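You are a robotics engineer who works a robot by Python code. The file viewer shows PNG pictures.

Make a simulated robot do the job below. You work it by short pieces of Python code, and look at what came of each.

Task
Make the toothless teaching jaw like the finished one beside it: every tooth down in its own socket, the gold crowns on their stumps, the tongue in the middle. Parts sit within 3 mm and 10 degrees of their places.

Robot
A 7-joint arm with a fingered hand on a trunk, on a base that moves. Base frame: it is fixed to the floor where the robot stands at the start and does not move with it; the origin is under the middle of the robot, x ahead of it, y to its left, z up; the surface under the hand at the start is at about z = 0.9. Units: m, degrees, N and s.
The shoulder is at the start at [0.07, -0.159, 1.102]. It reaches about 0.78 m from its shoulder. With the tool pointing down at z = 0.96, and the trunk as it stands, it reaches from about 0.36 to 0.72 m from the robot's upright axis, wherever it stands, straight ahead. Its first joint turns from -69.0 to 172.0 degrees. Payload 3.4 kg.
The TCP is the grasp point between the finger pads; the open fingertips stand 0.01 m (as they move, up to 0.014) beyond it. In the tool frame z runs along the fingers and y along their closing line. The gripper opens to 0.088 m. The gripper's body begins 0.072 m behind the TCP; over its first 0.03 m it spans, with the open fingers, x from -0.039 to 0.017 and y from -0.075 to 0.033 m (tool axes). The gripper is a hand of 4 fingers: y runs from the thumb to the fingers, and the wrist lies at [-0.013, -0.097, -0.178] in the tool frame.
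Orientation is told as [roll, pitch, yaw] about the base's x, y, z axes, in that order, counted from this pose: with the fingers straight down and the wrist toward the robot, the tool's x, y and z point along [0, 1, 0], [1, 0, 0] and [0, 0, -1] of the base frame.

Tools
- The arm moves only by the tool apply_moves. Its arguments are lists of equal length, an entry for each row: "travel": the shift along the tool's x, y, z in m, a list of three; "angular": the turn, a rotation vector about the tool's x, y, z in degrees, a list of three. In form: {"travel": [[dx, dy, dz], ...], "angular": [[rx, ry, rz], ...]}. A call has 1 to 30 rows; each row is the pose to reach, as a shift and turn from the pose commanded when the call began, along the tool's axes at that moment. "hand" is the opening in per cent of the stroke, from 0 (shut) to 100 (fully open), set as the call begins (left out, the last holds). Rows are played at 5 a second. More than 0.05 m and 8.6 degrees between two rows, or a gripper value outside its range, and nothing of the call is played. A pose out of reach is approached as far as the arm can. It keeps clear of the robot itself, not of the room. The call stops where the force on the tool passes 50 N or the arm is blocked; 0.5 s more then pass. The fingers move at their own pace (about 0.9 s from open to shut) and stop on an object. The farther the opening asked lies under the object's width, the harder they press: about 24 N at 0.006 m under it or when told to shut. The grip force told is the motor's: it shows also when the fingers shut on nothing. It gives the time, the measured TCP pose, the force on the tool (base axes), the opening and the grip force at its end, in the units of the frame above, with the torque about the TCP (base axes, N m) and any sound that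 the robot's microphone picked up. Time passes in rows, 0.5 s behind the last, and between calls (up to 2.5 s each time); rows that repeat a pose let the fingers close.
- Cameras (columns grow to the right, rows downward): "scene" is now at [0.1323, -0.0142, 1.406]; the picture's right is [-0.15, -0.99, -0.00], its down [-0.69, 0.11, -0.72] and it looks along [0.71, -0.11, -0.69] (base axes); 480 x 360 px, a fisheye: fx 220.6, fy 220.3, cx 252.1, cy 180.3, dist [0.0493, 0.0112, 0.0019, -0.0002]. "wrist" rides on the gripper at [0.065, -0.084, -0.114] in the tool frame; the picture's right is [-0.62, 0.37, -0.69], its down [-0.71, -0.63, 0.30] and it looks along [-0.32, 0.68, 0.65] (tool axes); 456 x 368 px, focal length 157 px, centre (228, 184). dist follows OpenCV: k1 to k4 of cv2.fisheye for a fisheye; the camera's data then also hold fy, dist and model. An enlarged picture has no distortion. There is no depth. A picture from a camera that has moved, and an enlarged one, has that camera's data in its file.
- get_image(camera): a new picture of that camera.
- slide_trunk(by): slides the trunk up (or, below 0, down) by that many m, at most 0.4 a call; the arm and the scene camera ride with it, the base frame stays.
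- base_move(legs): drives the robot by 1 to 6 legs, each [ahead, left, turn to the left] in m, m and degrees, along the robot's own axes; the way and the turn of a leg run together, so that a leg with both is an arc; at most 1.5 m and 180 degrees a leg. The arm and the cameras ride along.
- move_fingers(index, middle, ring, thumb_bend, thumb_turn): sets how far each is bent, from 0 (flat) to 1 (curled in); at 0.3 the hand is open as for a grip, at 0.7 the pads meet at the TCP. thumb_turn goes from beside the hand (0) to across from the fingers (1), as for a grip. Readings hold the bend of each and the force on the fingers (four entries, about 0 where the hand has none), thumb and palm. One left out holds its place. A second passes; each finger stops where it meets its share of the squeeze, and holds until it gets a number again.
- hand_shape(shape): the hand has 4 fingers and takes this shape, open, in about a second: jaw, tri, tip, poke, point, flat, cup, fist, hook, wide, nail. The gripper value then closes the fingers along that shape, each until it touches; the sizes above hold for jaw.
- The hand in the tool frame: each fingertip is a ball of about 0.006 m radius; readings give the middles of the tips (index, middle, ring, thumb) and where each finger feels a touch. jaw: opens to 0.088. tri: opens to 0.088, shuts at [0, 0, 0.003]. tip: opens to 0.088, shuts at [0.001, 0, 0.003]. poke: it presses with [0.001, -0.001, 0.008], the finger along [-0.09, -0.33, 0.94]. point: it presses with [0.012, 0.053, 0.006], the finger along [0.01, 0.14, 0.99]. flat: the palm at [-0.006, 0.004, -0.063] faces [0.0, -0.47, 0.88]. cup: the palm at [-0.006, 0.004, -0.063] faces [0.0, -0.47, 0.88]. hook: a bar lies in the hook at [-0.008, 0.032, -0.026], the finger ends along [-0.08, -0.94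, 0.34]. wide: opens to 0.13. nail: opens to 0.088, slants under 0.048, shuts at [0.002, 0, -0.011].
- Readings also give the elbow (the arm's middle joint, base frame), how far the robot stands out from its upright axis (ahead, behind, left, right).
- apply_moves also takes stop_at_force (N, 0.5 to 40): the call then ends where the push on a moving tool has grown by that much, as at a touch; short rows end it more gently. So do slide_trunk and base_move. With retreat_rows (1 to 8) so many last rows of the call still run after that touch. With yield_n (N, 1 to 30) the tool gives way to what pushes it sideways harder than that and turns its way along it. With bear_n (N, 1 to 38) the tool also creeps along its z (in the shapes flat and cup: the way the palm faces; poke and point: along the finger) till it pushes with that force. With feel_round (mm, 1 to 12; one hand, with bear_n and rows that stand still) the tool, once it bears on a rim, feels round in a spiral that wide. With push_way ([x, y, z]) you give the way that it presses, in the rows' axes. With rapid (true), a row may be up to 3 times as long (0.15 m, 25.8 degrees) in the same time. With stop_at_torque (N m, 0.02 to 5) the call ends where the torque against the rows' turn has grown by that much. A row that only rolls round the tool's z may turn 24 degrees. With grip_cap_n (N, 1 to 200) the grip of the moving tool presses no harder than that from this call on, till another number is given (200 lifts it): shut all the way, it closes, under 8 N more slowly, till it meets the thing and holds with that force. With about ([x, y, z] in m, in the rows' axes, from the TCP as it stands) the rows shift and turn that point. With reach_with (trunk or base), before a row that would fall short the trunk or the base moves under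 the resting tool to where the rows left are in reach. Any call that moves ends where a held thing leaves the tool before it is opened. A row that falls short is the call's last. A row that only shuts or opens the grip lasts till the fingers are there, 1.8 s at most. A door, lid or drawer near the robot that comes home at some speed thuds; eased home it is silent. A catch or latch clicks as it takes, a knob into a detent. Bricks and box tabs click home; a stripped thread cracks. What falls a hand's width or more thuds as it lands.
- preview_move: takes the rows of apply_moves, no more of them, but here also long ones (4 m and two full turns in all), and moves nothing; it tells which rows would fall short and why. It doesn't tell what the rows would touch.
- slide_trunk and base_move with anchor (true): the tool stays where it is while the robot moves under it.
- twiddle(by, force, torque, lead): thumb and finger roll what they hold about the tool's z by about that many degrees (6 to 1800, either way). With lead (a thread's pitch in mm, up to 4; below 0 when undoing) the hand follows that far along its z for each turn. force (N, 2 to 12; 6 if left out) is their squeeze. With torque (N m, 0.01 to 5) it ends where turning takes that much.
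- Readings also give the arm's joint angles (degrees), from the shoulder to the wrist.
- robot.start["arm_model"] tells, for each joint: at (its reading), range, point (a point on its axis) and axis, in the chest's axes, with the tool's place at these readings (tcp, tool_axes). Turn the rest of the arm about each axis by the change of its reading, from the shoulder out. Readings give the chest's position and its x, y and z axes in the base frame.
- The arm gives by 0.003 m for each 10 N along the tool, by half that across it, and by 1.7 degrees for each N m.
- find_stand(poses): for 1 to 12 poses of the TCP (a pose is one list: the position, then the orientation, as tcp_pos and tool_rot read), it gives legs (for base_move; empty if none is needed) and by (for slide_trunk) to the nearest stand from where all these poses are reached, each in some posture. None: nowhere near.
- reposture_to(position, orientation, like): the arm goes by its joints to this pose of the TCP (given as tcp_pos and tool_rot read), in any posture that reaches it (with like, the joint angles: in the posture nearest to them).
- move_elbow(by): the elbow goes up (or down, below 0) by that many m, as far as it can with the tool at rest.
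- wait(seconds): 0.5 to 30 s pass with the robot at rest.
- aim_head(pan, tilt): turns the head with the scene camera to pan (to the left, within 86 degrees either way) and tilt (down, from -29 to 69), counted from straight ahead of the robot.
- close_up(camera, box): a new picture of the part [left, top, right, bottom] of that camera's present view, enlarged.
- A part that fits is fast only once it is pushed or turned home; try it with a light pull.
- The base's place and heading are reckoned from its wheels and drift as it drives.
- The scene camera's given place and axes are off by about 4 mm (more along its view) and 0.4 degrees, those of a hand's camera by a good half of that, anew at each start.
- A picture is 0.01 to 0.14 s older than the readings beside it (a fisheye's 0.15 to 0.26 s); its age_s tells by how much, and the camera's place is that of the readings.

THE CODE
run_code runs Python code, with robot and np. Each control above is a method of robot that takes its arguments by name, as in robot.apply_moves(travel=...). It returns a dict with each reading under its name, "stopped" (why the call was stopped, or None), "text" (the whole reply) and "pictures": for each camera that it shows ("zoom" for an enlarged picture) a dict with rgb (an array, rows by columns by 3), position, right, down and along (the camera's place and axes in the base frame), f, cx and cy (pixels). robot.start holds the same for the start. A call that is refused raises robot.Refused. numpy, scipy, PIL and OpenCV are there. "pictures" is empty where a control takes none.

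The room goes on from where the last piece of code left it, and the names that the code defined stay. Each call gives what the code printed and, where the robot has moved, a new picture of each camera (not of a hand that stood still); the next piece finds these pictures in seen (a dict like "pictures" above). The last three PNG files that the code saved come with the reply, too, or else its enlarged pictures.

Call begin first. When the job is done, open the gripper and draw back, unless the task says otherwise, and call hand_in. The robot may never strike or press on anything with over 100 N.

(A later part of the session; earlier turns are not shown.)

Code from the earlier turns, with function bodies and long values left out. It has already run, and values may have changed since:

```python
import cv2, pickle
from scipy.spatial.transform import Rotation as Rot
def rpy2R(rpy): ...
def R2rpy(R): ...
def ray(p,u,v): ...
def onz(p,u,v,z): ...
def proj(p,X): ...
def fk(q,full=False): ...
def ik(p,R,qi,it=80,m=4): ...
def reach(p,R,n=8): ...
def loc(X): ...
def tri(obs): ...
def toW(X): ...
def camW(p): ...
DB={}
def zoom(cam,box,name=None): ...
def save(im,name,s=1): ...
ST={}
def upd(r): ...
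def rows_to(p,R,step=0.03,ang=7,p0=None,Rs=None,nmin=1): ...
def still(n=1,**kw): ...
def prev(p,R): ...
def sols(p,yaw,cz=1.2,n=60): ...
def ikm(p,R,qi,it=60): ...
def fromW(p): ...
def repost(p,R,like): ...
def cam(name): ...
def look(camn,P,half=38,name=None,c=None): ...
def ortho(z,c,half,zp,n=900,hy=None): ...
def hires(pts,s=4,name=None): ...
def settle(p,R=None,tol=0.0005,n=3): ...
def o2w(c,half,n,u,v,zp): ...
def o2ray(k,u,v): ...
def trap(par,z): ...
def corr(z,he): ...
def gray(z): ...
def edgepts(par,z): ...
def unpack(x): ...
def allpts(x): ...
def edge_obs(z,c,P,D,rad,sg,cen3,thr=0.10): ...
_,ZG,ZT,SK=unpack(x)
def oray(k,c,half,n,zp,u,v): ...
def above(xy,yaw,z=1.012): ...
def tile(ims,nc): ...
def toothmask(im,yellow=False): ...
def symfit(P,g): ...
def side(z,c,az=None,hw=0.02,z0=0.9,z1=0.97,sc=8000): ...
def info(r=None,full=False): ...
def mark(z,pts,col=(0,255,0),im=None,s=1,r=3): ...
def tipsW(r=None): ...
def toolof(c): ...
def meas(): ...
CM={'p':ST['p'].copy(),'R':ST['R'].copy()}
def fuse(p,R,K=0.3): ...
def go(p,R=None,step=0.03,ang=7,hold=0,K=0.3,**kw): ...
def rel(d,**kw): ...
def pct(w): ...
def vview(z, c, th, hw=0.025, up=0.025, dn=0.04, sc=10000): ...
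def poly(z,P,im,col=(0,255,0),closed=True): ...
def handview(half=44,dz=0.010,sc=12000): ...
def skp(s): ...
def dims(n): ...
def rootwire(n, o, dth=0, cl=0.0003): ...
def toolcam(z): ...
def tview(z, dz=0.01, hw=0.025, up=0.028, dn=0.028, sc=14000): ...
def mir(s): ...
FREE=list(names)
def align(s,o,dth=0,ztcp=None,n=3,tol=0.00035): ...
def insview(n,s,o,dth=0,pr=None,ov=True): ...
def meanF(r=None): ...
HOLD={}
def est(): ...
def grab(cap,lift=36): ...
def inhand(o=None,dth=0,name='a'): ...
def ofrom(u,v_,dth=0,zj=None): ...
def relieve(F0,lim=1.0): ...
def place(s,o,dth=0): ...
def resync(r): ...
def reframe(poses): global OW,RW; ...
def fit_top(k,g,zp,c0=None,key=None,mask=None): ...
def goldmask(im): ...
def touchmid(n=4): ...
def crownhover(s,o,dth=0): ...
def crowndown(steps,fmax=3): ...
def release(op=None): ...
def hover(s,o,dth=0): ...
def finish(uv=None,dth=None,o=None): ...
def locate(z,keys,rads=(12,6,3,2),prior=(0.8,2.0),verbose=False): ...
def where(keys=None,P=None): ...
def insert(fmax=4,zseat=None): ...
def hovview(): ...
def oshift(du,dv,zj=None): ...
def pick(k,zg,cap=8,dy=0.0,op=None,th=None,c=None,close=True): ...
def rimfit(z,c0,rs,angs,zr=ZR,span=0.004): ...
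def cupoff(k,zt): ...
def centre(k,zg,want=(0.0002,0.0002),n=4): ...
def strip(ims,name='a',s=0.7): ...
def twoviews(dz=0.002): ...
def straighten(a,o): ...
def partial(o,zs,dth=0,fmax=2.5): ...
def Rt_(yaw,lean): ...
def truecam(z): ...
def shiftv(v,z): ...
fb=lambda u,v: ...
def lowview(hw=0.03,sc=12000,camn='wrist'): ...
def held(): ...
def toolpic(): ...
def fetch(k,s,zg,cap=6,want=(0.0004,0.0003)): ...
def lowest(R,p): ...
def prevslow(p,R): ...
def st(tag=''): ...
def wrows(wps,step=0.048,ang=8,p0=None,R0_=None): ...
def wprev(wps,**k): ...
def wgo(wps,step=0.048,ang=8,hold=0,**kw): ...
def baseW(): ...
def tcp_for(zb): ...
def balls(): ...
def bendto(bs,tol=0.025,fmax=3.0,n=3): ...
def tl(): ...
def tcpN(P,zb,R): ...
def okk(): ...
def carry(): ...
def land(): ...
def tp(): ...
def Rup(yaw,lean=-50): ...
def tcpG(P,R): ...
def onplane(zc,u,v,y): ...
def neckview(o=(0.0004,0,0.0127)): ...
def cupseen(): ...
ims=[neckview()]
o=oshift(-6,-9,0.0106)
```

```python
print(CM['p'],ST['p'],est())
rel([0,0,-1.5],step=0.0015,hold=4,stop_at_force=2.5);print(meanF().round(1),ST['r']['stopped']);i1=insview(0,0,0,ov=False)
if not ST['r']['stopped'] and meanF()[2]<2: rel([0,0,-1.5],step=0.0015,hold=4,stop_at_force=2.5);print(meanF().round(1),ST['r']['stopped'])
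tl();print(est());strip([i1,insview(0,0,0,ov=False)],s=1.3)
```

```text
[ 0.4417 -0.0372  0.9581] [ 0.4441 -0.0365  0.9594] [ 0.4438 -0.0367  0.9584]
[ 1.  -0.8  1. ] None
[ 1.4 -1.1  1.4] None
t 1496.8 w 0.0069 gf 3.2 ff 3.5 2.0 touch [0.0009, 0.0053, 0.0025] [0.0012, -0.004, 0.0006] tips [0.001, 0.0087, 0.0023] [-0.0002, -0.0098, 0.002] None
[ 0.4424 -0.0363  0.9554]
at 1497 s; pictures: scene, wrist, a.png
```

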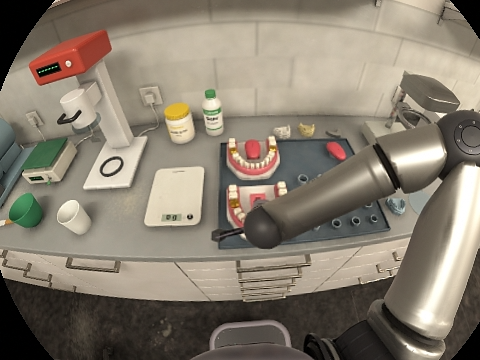

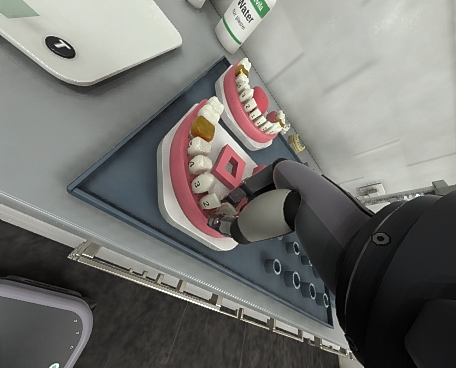

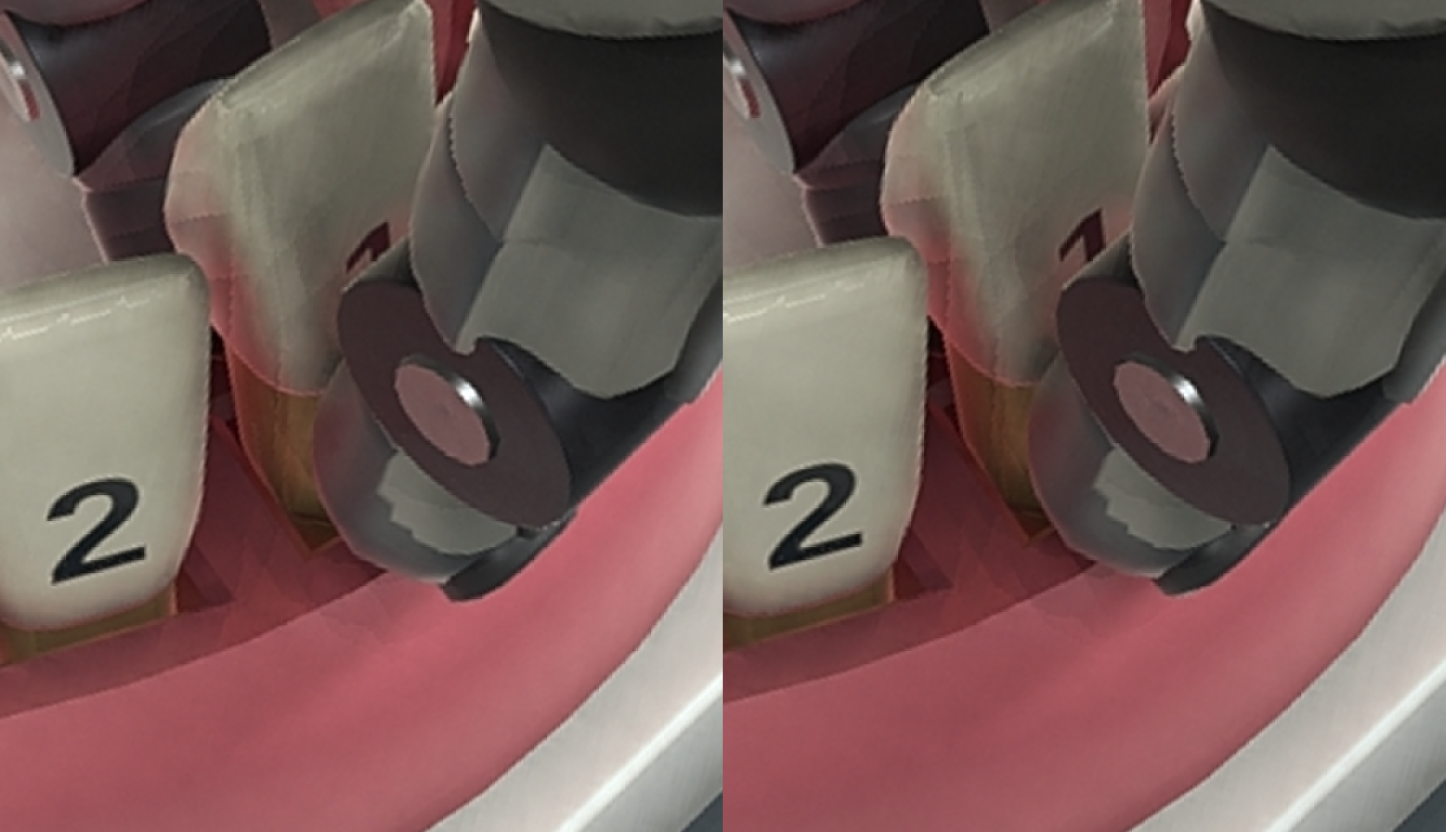

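```python
rel([0.6,-0.45,0],hold=4);print(meanF().round(1));i1=insview(0,0,0,ov=False)
still(5,hand=pct(0.025));tl();i2=insview(0,0,0,ov=False)
rel([0,0,35],step=0.006,hold=2,stop_at_force=4);info();i3=look('wrist',[0.445,-0.045,0.957],36)['rgb']
strip([i1,i2],s=1.1);save(i3,'b',2)
```

```text
[ 0.8 -0.7  1.1]
t 1499.9 w 0.0273 gf 0.1 ff 0.1 0.0 touch None None tips [-0.0001, 0.0181, 0.0028] [-0.0003, -0.019, 0.0024] None
p [441.5 -37.5 990. ] rpy [ 0.   0.4 -9.7] F [ 0.9 -0.8  0. ] w 0.0273 gf 0.0 stop None
    ['mean force: [-0.34, -0.44, 0.06]']
at 1502 s; pictures: scene, wrist, a.png, b.png
```

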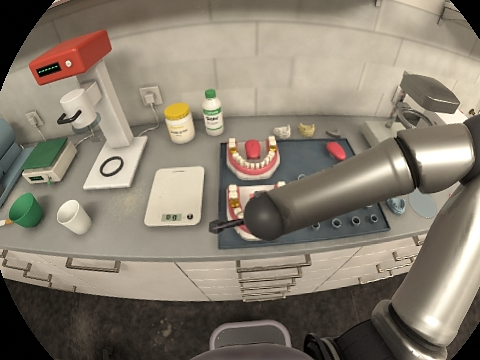

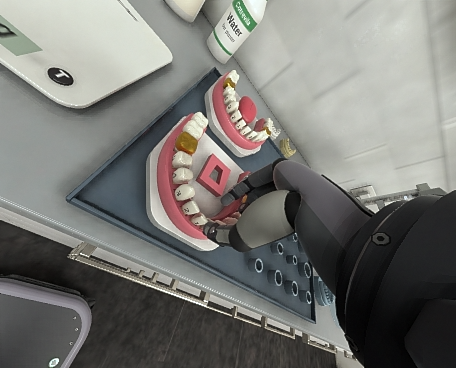

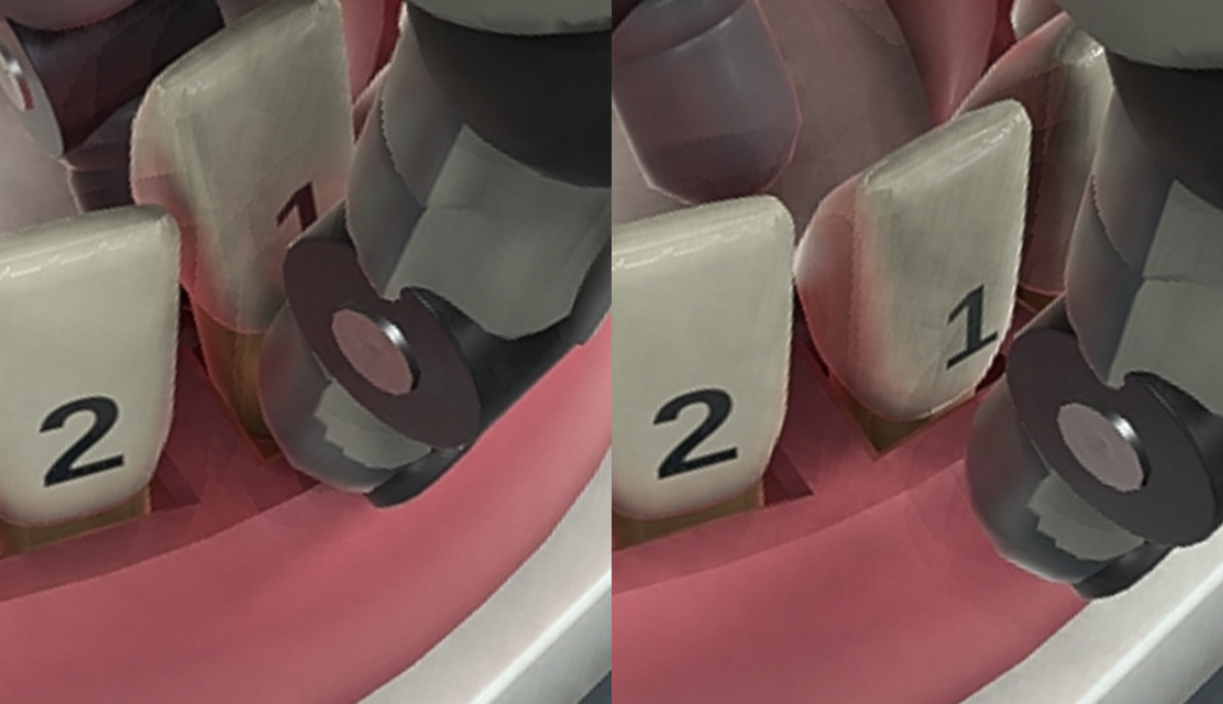

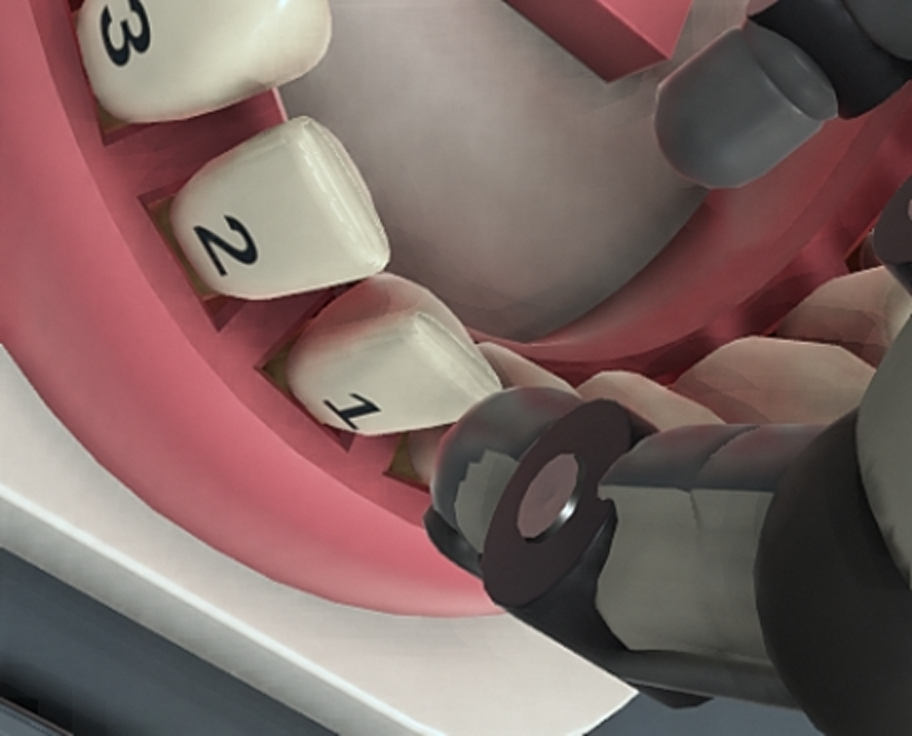

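```python
FREE.remove('L1')
go([0.46,-0.06,1.035],-9,step=0.02);go([0.56,-0.24,1.035],10,hand=pct(0.08),grip_cap_n=30)
resync(robot.base_move(legs=[[0.028,-0.03,0]]));print(toW(ST['r']['chest position']))
reframe([([0.55,-0.07,1.035],45),([0.54,-0.08,1.035],10),([0.54,-0.05,1.035],75)])
TG=np.array([0.7325,-0.3505,0.93])
go([0.66,-0.26,1.035],0)
R_=Rt_(0,35);p_=np.array([0.69,-0.335,0.975]);print(prev(p_,R_)[:100])
go(p_,R_,step=0.012,ang=5,hold=2,stop_at_force=4);info()
z=look('wrist',TG,55,'tgside1');save(z['rgb'],'a',2);print(z['position'])
```

```text
[ 0.0769 -0.0195  1.1484]
(46, 0.26) [-0.   0.2 -0.9] -0.02
(48, 0.19) [-0.5  0.8 -0.8] 0.02
(43, 0.25) [ 0.3  0.  -0.2] -0.07
shift [-0.1  0.4  0. ] -0.02
every row is in reach
fingertips at the last pose, as now bent (base frame): [[0.767, -0.271, 0.972]
p [ 690.9 -335.3  976. ] rpy [-35.    0.2   0.1] F [ 0.2 -0.5 -0.2] w 0.0776 gf 0.1 stop None
    ['mean force: [-0.26, 0.0, -0.15]']
[ 0.6078 -0.2168  1.0316]
at 1520 s; pictures: scene, wrist, a.png
```

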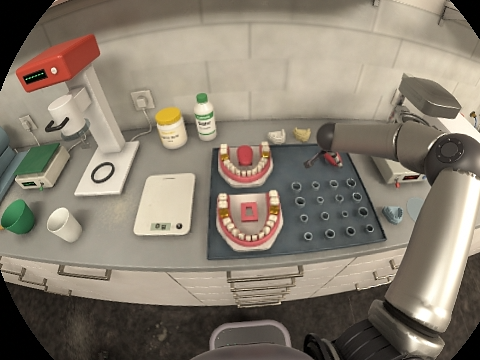

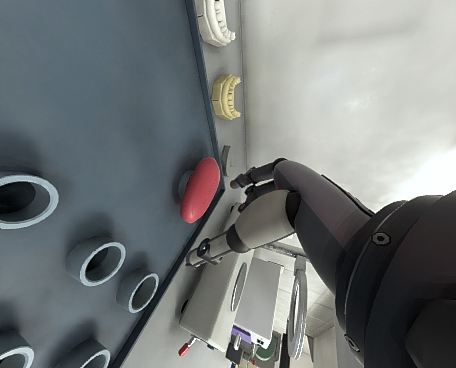

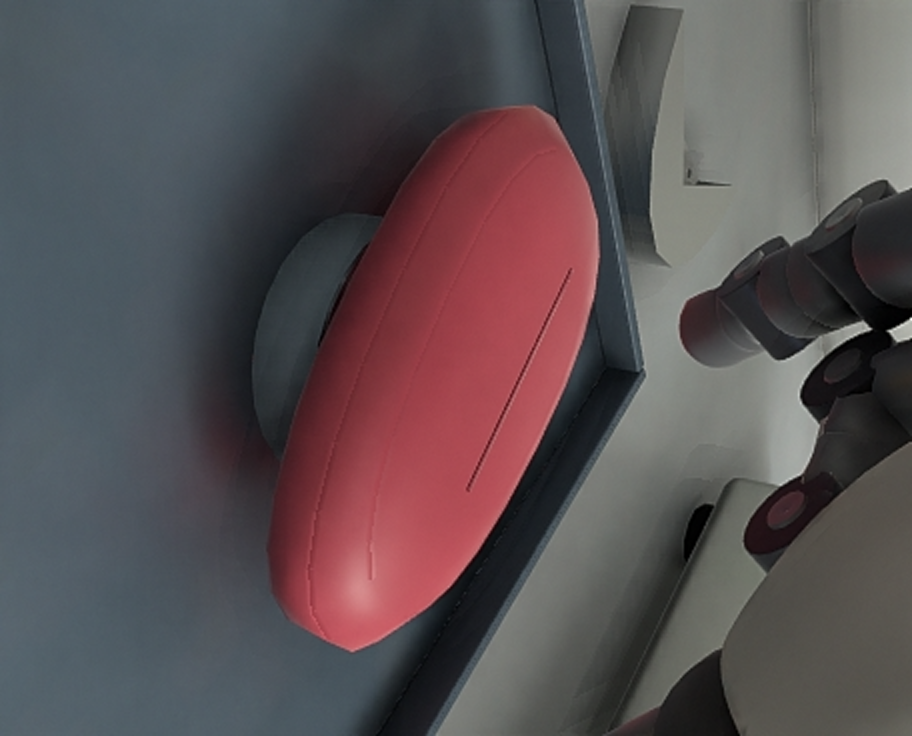

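```python
go([0.68,-0.32,1.03],0,step=0.015)
pa=above(TG,20,1.0);print(prev(pa,20)[:120]);pa2=above(TG,-70,1.0);print(pa2,prev(pa2,-70)[:120])
for y in (-100,-90,60,90): print(y,above(TG,y,1.0).round(3),prev(above(TG,y,1.0),y)[:60])
print(DB['topTG']['position'],[k for k in DB if 'ref' in k])
save(ortho(DB['topTG'],TG,0.06,0.932,900),'a')
```

```text
would fall short: row 3, 4 (row 3: the arm is stretched; short by 0.024 m and 3.0 degrees; no clear posture reaches the 
[ 0.7005 -0.4511  1.    ] every row is in reach
fingertips at the last pose, as now bent (base frame): [[0.682, -0.406, 0.998], [0.679, -0.356, 1.
-100 [ 0.654 -0.422  1.   ] every row is in reach
fingertips at the last pose, as now be
-90 [ 0.668 -0.434  1.   ] every row is in reach
fingertips at the last pose, as now be
60 [ 0.83 -0.31  1.  ] would fall short: row 5, 6, 7, 8 (row 5: the arm is stretche
90 [ 0.797 -0.267  1.   ] would fall short: row 7, 8, 9, 10, 11, 12 (row 7: the arm is
[ 0.7312 -0.3498  1.126 ] ['s_ref', 'ref1']
at 1522 s; pictures: scene, wrist, a.png
```

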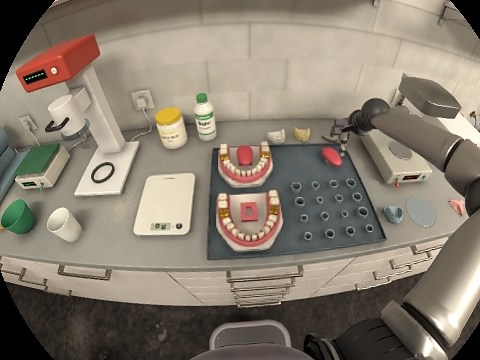

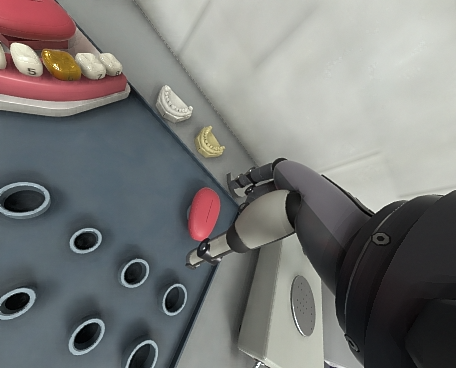

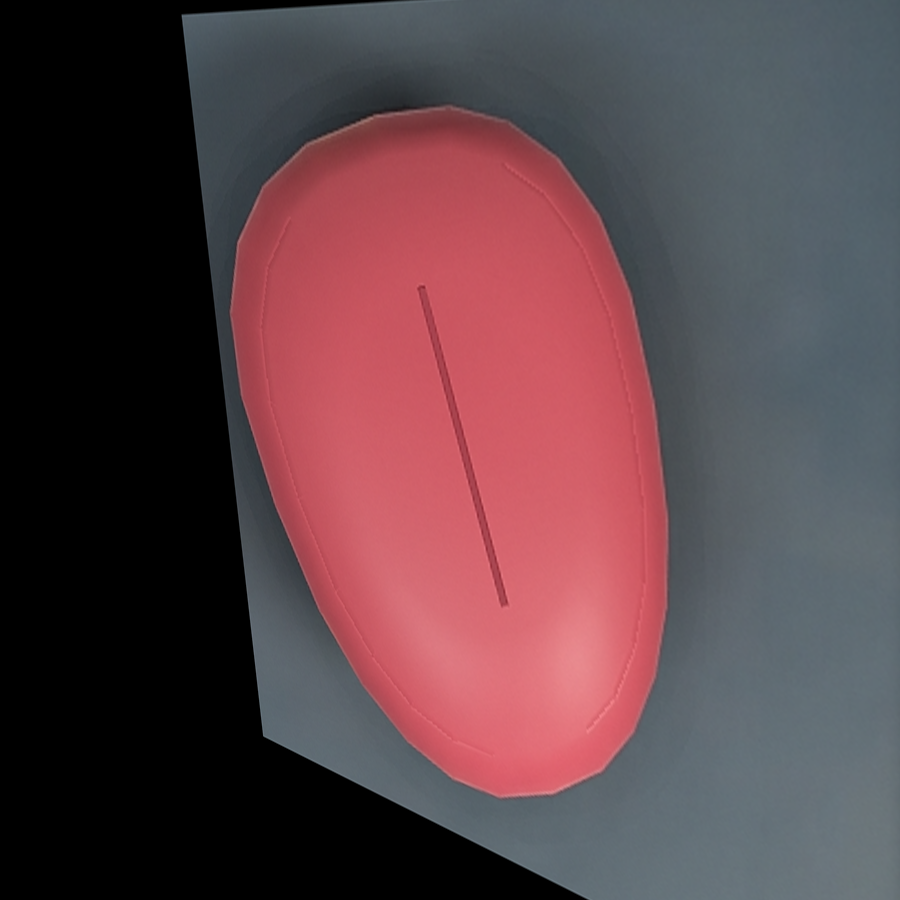

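```python
zt_=DB['topTG'];zs=DB['tgside1']
z2=look('wrist',TG,40,'tgside2');save(z2['rgb'],'a',2)
def tpx(u,v): return proj(zt_,o2w(TG,0.06,900,u,v,0.932))
for nm,a,b in (('groove back',(421,286),(571,268)),('groove front',(504,606),(469,491)),('tip',(527,797),(330,640))):
    X,e=tri([(zt_,*tpx(*a)),(zs,b[0]/2,b[1]/2)]);print(nm,(X*1e3).round(1),e)
# equator line in the side view: find height at which the top outline projects onto it
out=[(231,312),(241,393),(275,500),(320,610),(361,682),(408,742),(454,779),(500,797)]
im=cv2.resize(zs['rgb'],None,fx=2,fy=2,interpolation=cv2.INTER_CUBIC)
for zz,col in ((0.925,(255,255,0)),(0.930,(0,255,0)),(0.935,(0,255,255))):
    P=np.array([onz(zt_,*tpx(*o_),zz) for o_ in out])
    for u,v in proj(zs,P)*2: cv2.circle(im,(int(u),int(v)),2,col,-1)
A=np.radians(np.arange(0,360,8))
for zz in (0.9097,0.918):
    for u,v in proj(zs,np.c_[TG[0]+0.023*np.cos(A),TG[1]+0.023*np.sin(A),0*A+zz])*2: cv2.circle(im,(int(u),int(v)),1,(255,255,255),-1)
save(im,'b')
```

```text
groove back [ 754.  -346.1  940.8] [array([-3.4, -2.1]), array([-0.8,  3.2])]
groove front [ 713.3 -356.8  941.3] [array([-2.6, -1.9]), array([-0.4,  3.2])]
tip [ 686.6 -360.6  932.9] [array([-0.7, -0.6]), array([-0.1,  1.1])]
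at 1522 s; pictures: a.png, b.png
```

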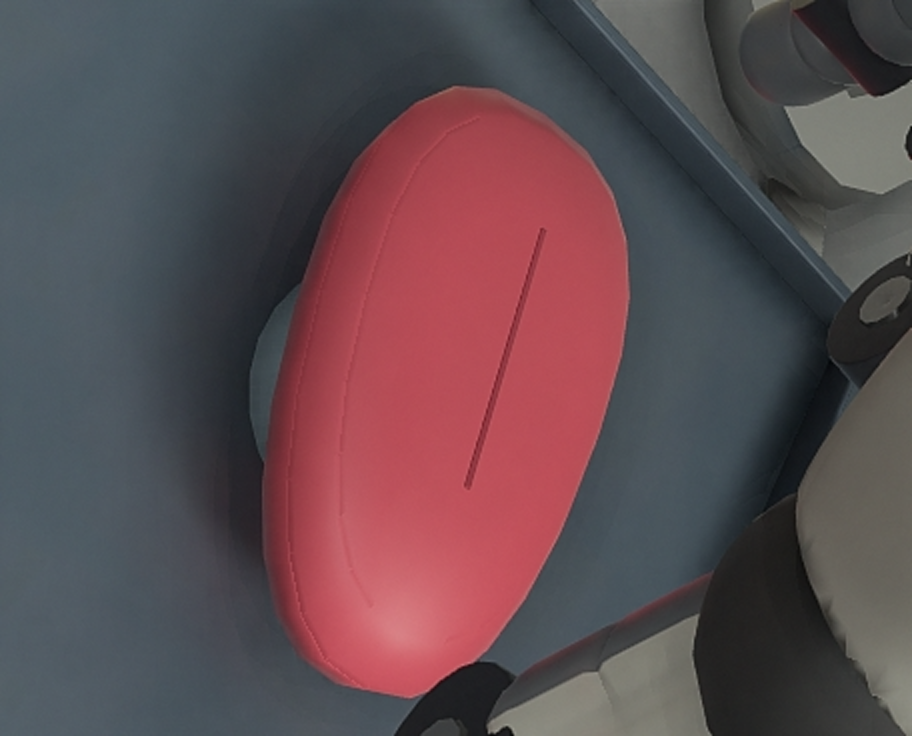

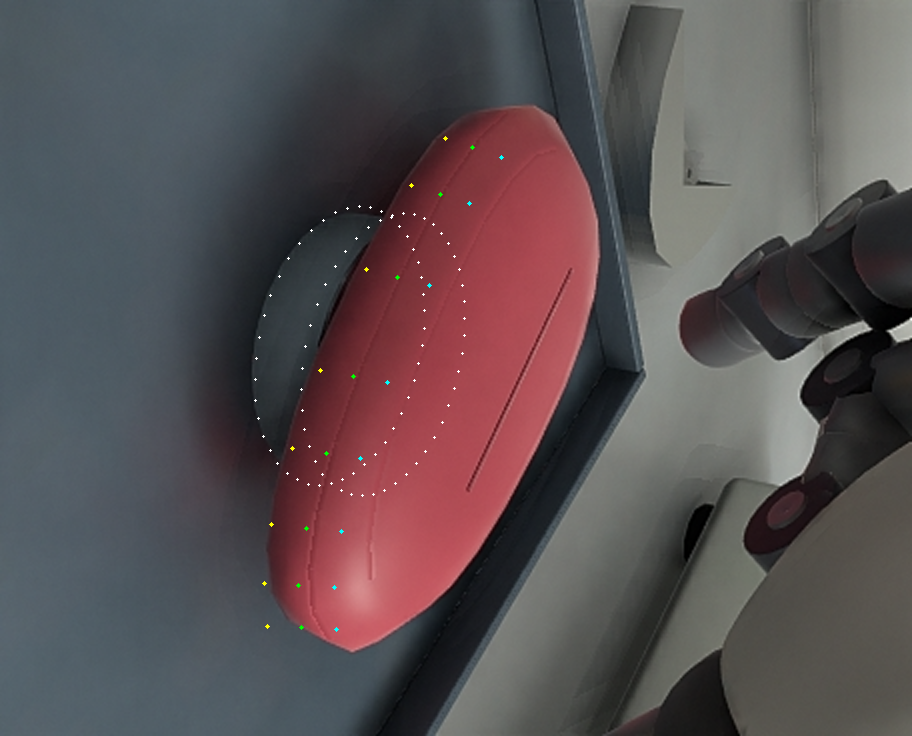

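```python
for k in ('L3','L4','L5','L6','L7','L8','R4','R5','R6','R7','R8','T','TB'): print(k,(SK[k][:2]*1e3).round(1),np.degrees(SK[k][2]).round(1),(SK[k][3:]*1e3).round(1))
RT=np.array([0.73,-0.046,0.955]);OT=np.array([0.5304,-0.0457,0.945])
go([0.66,-0.2,1.045],-60);pa=above(RT,-100,1.045);print(prev(pa,-100)[:100]);go(pa,-100,hold=2)
z=hires([RT+[a,b,0] for a in(-0.1,0.06) for b in(-0.075,0.075)],s=3,name='reftop');print(z['position']);save(ortho(z,RT-[0.025,0,0],0.09,0.955,900),'a')
pa=above(OT,-100,1.045);go(pa,-100,hold=2)
z=hires([OT+[a,b,0.01] for a in(-0.1,0.06) for b in(-0.075,0.075)],s=3,name='ourtop');print(z['position']);save(ortho(z,OT-[0.025,0,0],0.09,0.955,900),'b')
```

```text
L3 [460.1  -9.5] -44.0 [13.   8.4 12.9]
L4 [474.2   2.1] -56.7 [12.5  8.1 12.2]
L5 [491.1  11. ] -67.0 [14.2  9.  14.1]
L6 [514.2  18.3] -77.6 [20.2 12.9 17.5]
L7 [541.4  21.5] -87.7 [18.7 12.  16.1]
L8 [566.5  21.6] -90.2 [16.8 10.8 15.3]
R4 [473.6 -92.6] 55.9 [12.5  8.1 12.2]
R5 [ 490.4 -101.6] 66.2 [14.2  9.  14.1]
R6 [ 513.4 -109.2] 76.9 [20.2 12.9 17.5]
R7 [ 540.5 -112.8] 87.0 [18.7 12.  16.1]
R8 [ 565.7 -113.3] 89.4 [16.8 10.8 15.3]
T [530.4 -45.7] -0.5 [22.2 14.3 29.7]
TB [530.3 -45.7] -0.3 [42.8 42.5 54.5]
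every row is in reach
fingertips at the last pose, as now bent (base frame): [[0.76, -0.075, 1.043],
[ 0.729  -0.0463  1.1589]
[ 0.5312 -0.0451  1.1595]
at 1529 s; pictures: scene, wrist, a.png, b.png
```

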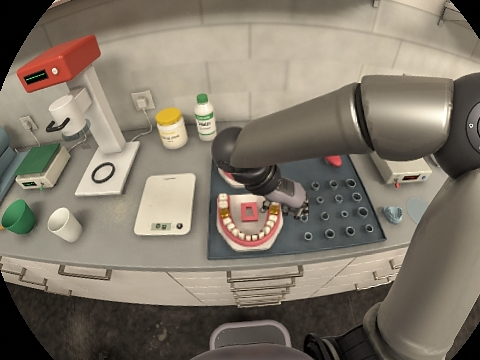

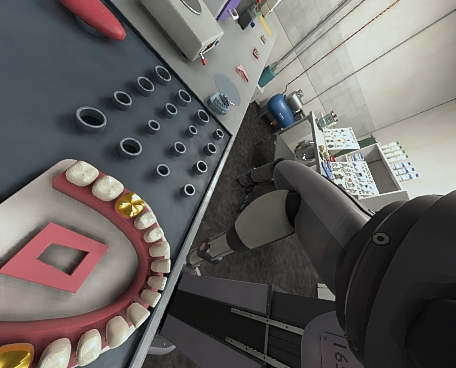

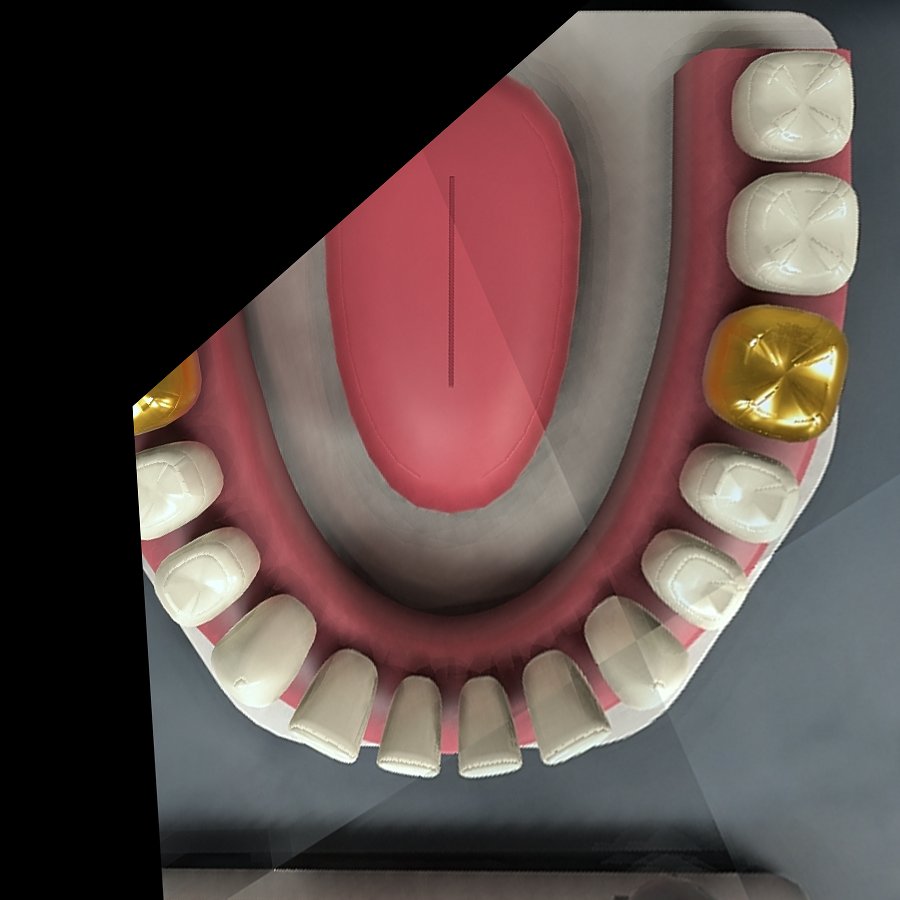

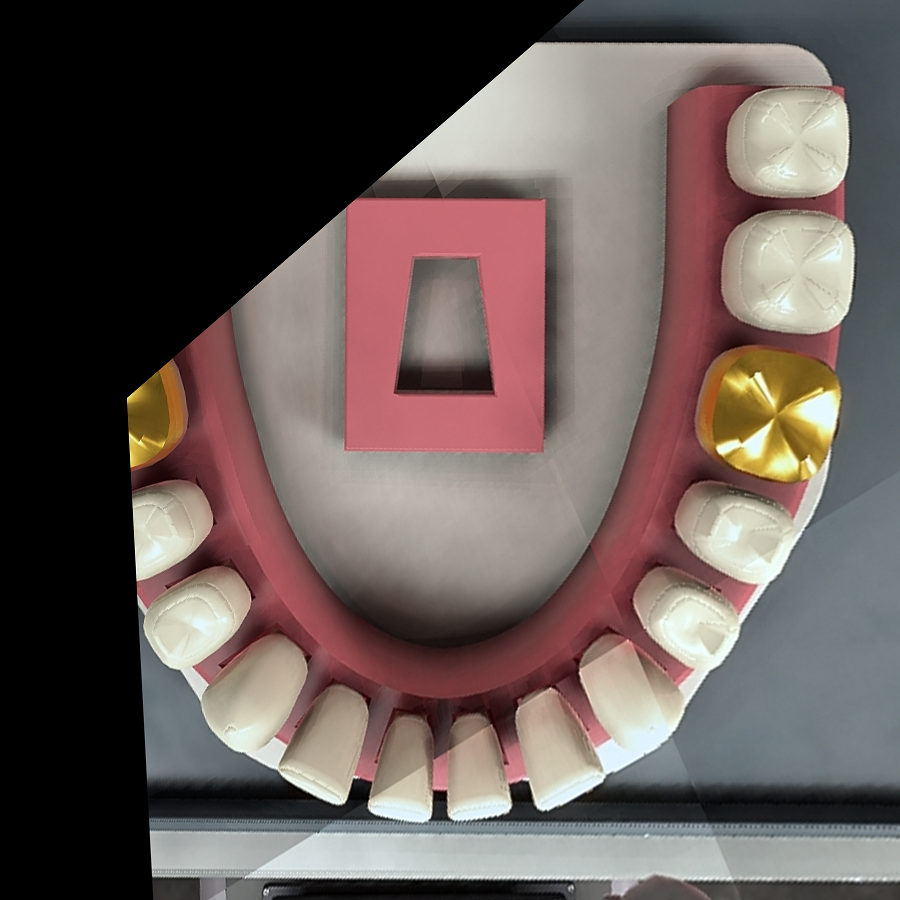

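```python
go([0.62,-0.28,1.04],-75.4);r=upd(robot.hand_shape(shape='tri'));print(r['fingertips'])
r=still(3,hand=pct(0.052));print(r['fingertips']);r=still(3,hand=pct(0.074));print(r['fingertips'])
TC=np.array([0.7322,-0.3525]);Rg=rpy2R([0,0,-75.4]);tg=np.r_[TC,0.9285]+Rg@[0.004,0,0]
print(wprev([(tg+[0,0,0.06],Rg),(tg-[0,0,0.003],Rg)],step=0.008))
print(wprev([([0.534,-0.0457,1.03],-90.4),([0.534,-0.0457,0.94],-90.4)],step=0.015))
go(tg+[0,0,0.045],Rg,step=0.02,hold=3,K=0.5);info(full=True)
z=look('wrist',np.r_[TC,0.935],80,'tg3');im=z['rgb'].copy()
for P in ([0.754,-0.3461,0.941],[0.7133,-0.3568,0.941]):
    u,v=proj(z,P);cv2.circle(im,(int(u),int(v)),2,(0,255,0),1)
save(im,'a',2)
```

```text
[[0.0069, 0.0492, 0.0019], [-0.0094, 0.0461, 0.0042], [-0.0209, -0.0056, -0.0468], [0.0003, -0.0502, 0.0008]]
[[0.0074, 0.0333, 0.004], [-0.008, 0.0318, 0.0028], [-0.0212, -0.0064, -0.045], [0.0004, -0.0333, 0.0029]]
[[0.0071, 0.0423, 0.0025], [-0.0076, 0.0433, 0.0034], [-0.0212, -0.0064, -0.045], [-0.0004, -0.0436, 0.0029]]
(27, 'every row is in reach')
(24, 'every row is in reach')
p [ 734.8 -350.4  973.5] rpy [ -0.2   0.1 -75.3] F [ 0.1  0.2 -0.4] w 0.0735 gf 0.1 stop None
    ['mean force: [0.69, -0.68, 0.2]']
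   q [109.8, 19.9, 26.8, 42.1, -72.3, -69.4, 90.9] tips [0.0071, 0.0423, 0.0025] [-0.0004, -0.0436, 0.0029] ff [0.0, 0.0, 0.0, 0.0, 0.0, 0.1] trunk 0.069
at 1538 s; pictures: scene, wrist, a.png
```

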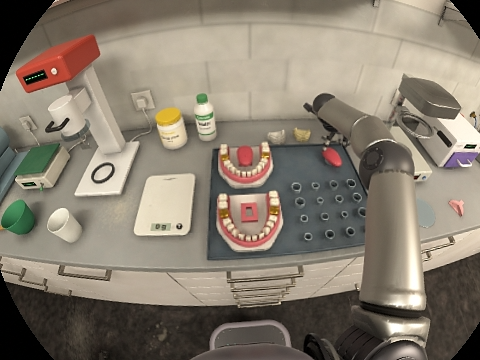

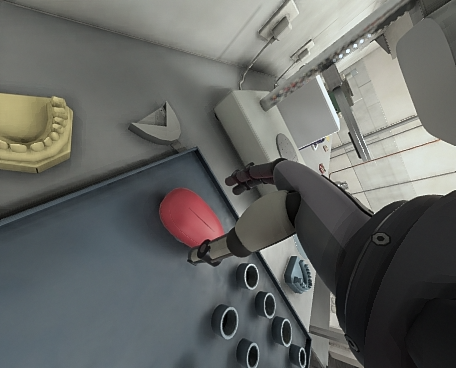

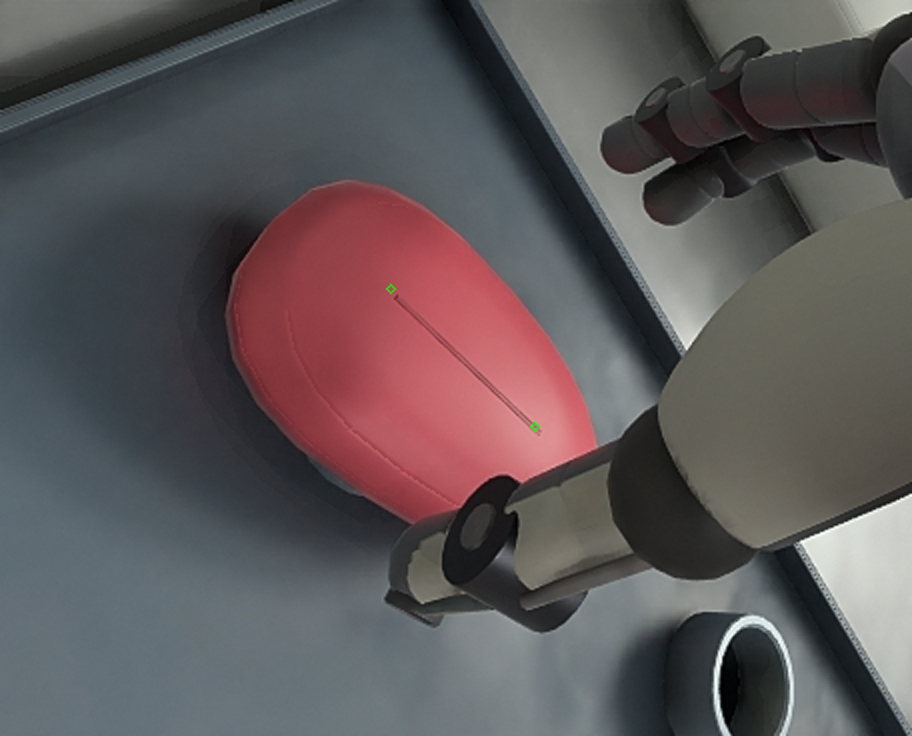

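```python
tg=tg+Rg@[-0.001,0,0]
go(tg+[0,0,0.012],Rg,step=0.008,hold=2,stop_at_force=3,K=0.5);go(tg,Rg,step=0.004,hold=3,stop_at_force=2.5,K=0);info();e=tg-est();print(e*1e3)
if np.abs(e).max()>0.0009: go(CM['p']+e*0.7,K=0,hold=3);print((tg-est())*1e3)
def tgv(name=None): return look('wrist',ST['p']+ST['R']@[0,0,-0.003],80,name)['rgb']
ims=[tgv('tgpre')];still(3,hand=pct(0.062))
r=still(10,hand=0,grip_cap_n=5);print(r['touch'],r['fingertips'],r['grip_width'],r['finger forces'],meanF().round(1));ims.append(tgv('tggrip'))
rel([0,0,5],step=0.002,hold=3);r=ST['r'];print(r.get('touch'),r['grip_width'],r['finger forces'],meanF().round(1));ims.append(tgv())
r=upd(robot.wait(seconds=5));print(r.get('touch'),r['grip_width'],r['finger forces'],meanF().round(2));ims.append(tgv('tglift'))
save(np.vstack([np.hstack(ims[:2]),np.hstack(ims[2:])]),'a',1.7)
```

```text
p [ 734.6 -352.7  927.7] rpy [ -0.1   0.1 -75.3] F [ 0.5 -0.2  0.1] w 0.0735 gf 0.0 stop None
    ['mean force: [-0.2, -0.27, 0.12]']
[0.207  0.901  0.9694]
[0.1695 1.1042 0.8194]
[[0.0078, 0.0248, 0.0036], [-0.0066, 0.0235, 0.0022], None, [-0.0002, -0.0259, -0.0005]] [[0.0084, 0.0291, 0.0048], [-0.0076, 0.028, 0.0038], [-0.0209, -0.0045, -0.0541], [0.0003, -0.0296, 0.0024]] 0.0455 [2.7, 2.1, 0.0, 0.1, 4.6, 0.1] [-0.1 -0.  -0.1]
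[[0.0077, 0.0248, 0.0031], [-0.0075, 0.024, 0.0026], None, [-0.0003, -0.0261, 0.001]] 0.0455 [2.7, 2.1, 0.0, 0.0, 4.6, 0.0] [-0.1  0.2 -0.9]
[[0.0085, 0.0249, 0.0029], [-0.0074, 0.0241, 0.0014], None, [-0.0006, -0.0257, -0.0005]] 0.0455 [2.7, 2.1, 0.1, 0.1, 4.6, 0.0] [ 0.09 -0.1  -0.52]
at 1552 s; pictures: scene, wrist, a.png
```

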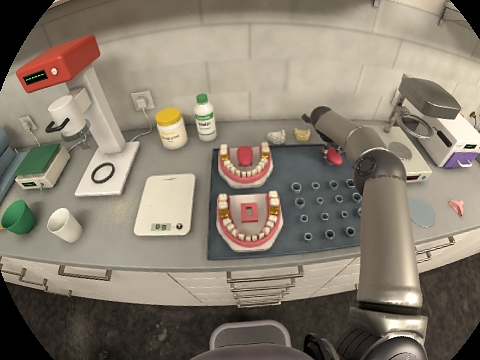

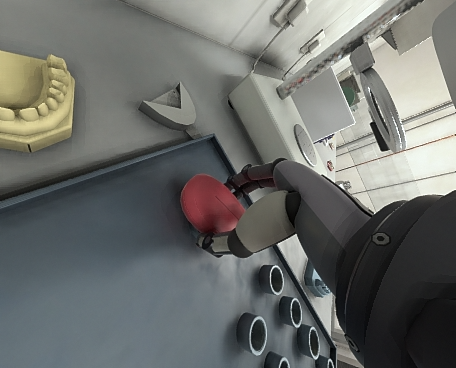

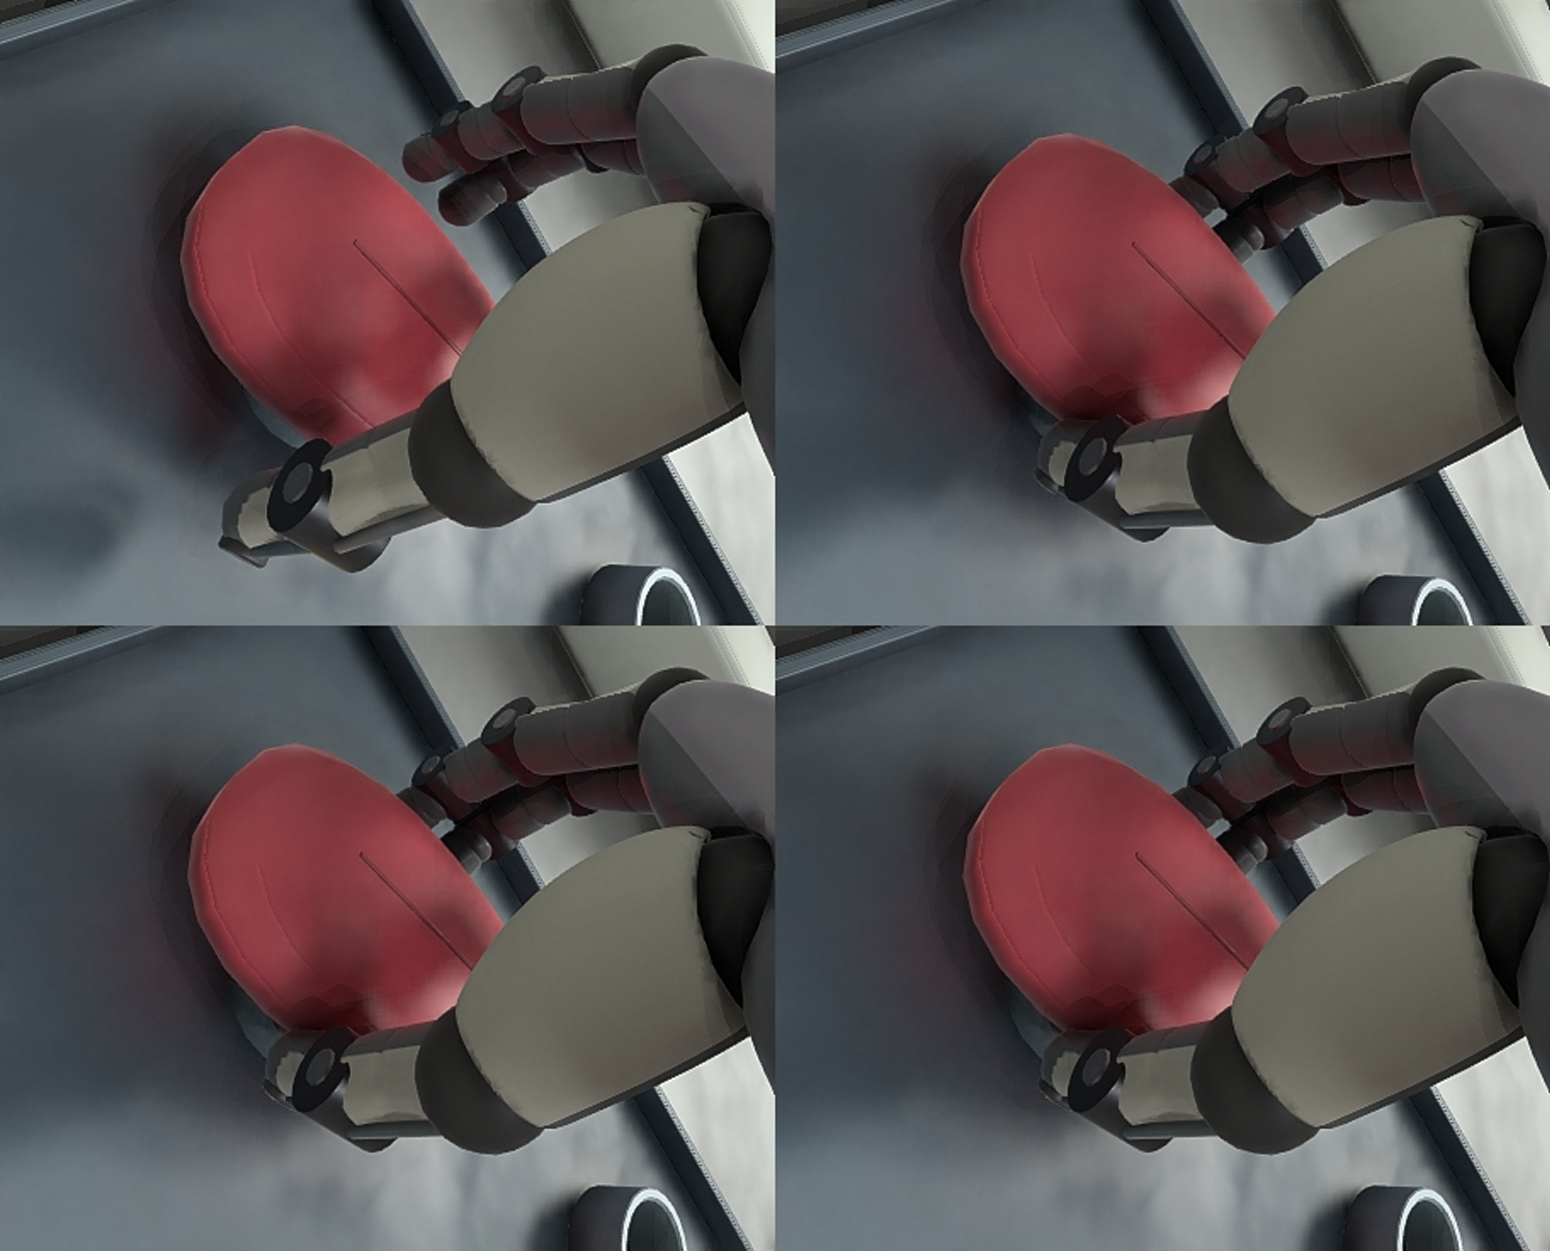

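```python
rel([0,0,30],step=0.006);go([0.62,-0.27,0.995],-75.4,step=0.015,hold=2);r=ST['r'];print(r.get('touch'),r['grip_width'],r['stopped'])
zh=hires([ST['p']+ST['R']@[a,b,c_] for a in(-0.02,0.05) for b in(-0.03,0.03) for c_ in (-0.012,0.022)],s=4,name='tgheld');save(zh['rgb'],'a')
for a in (35,-35):
    R_=rpy2R([0,0,-50])@Rot.from_euler('x',a,degrees=True).as_matrix();print(a,(R_@[0,-0.03,0])[2].round(3),prev([0.58,-0.27,1.0],R_)[:100])
```

```text
[[0.0086, 0.0251, 0.003], [-0.0066, 0.0231, 0.0021], None, [0.0, -0.0267, -0.0002]] 0.0455 None
35 0.017 every row is in reach
fingertips at the last pose, as now bent (base frame): [[0.67, -0.163, 0.981],
-35 -0.017 every row is in reach
fingertips at the last pose, as now bent (base frame): [[0.671, -0.168, 1.014]
at 1557 s; pictures: scene, wrist, a.png
```

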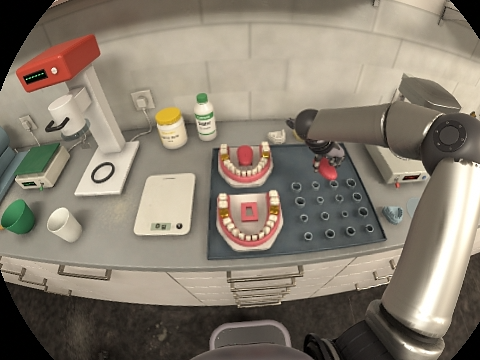

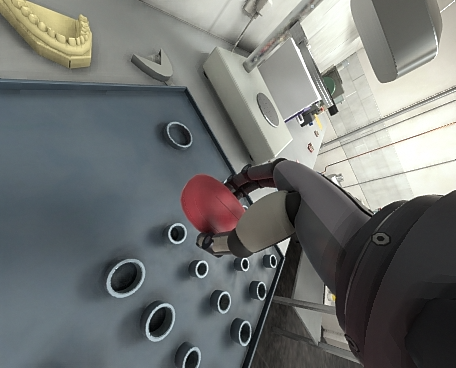

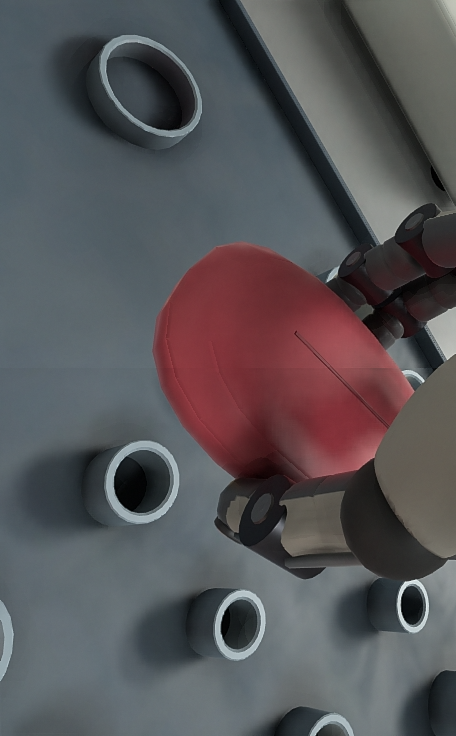

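```python
R_=rpy2R([0,0,-45])@Rot.from_euler('x',42,degrees=True).as_matrix()
go([0.56,-0.27,1.02],R_,step=0.015,ang=5,hold=3);r=ST['r'];print(r.get('touch'),r['grip_width'],r['stopped'])
z=look('scene',ST['p']+ST['R']@[0,0,0.005],24,'peg1');save(z['rgb'],'a',2)
```

```text
[[0.0081, 0.025, 0.0024], [-0.0064, 0.0242, 0.0014], None, [-0.0004, -0.0257, 0.0008]] 0.0456 None
at 1560 s; pictures: scene, wrist, a.png
```

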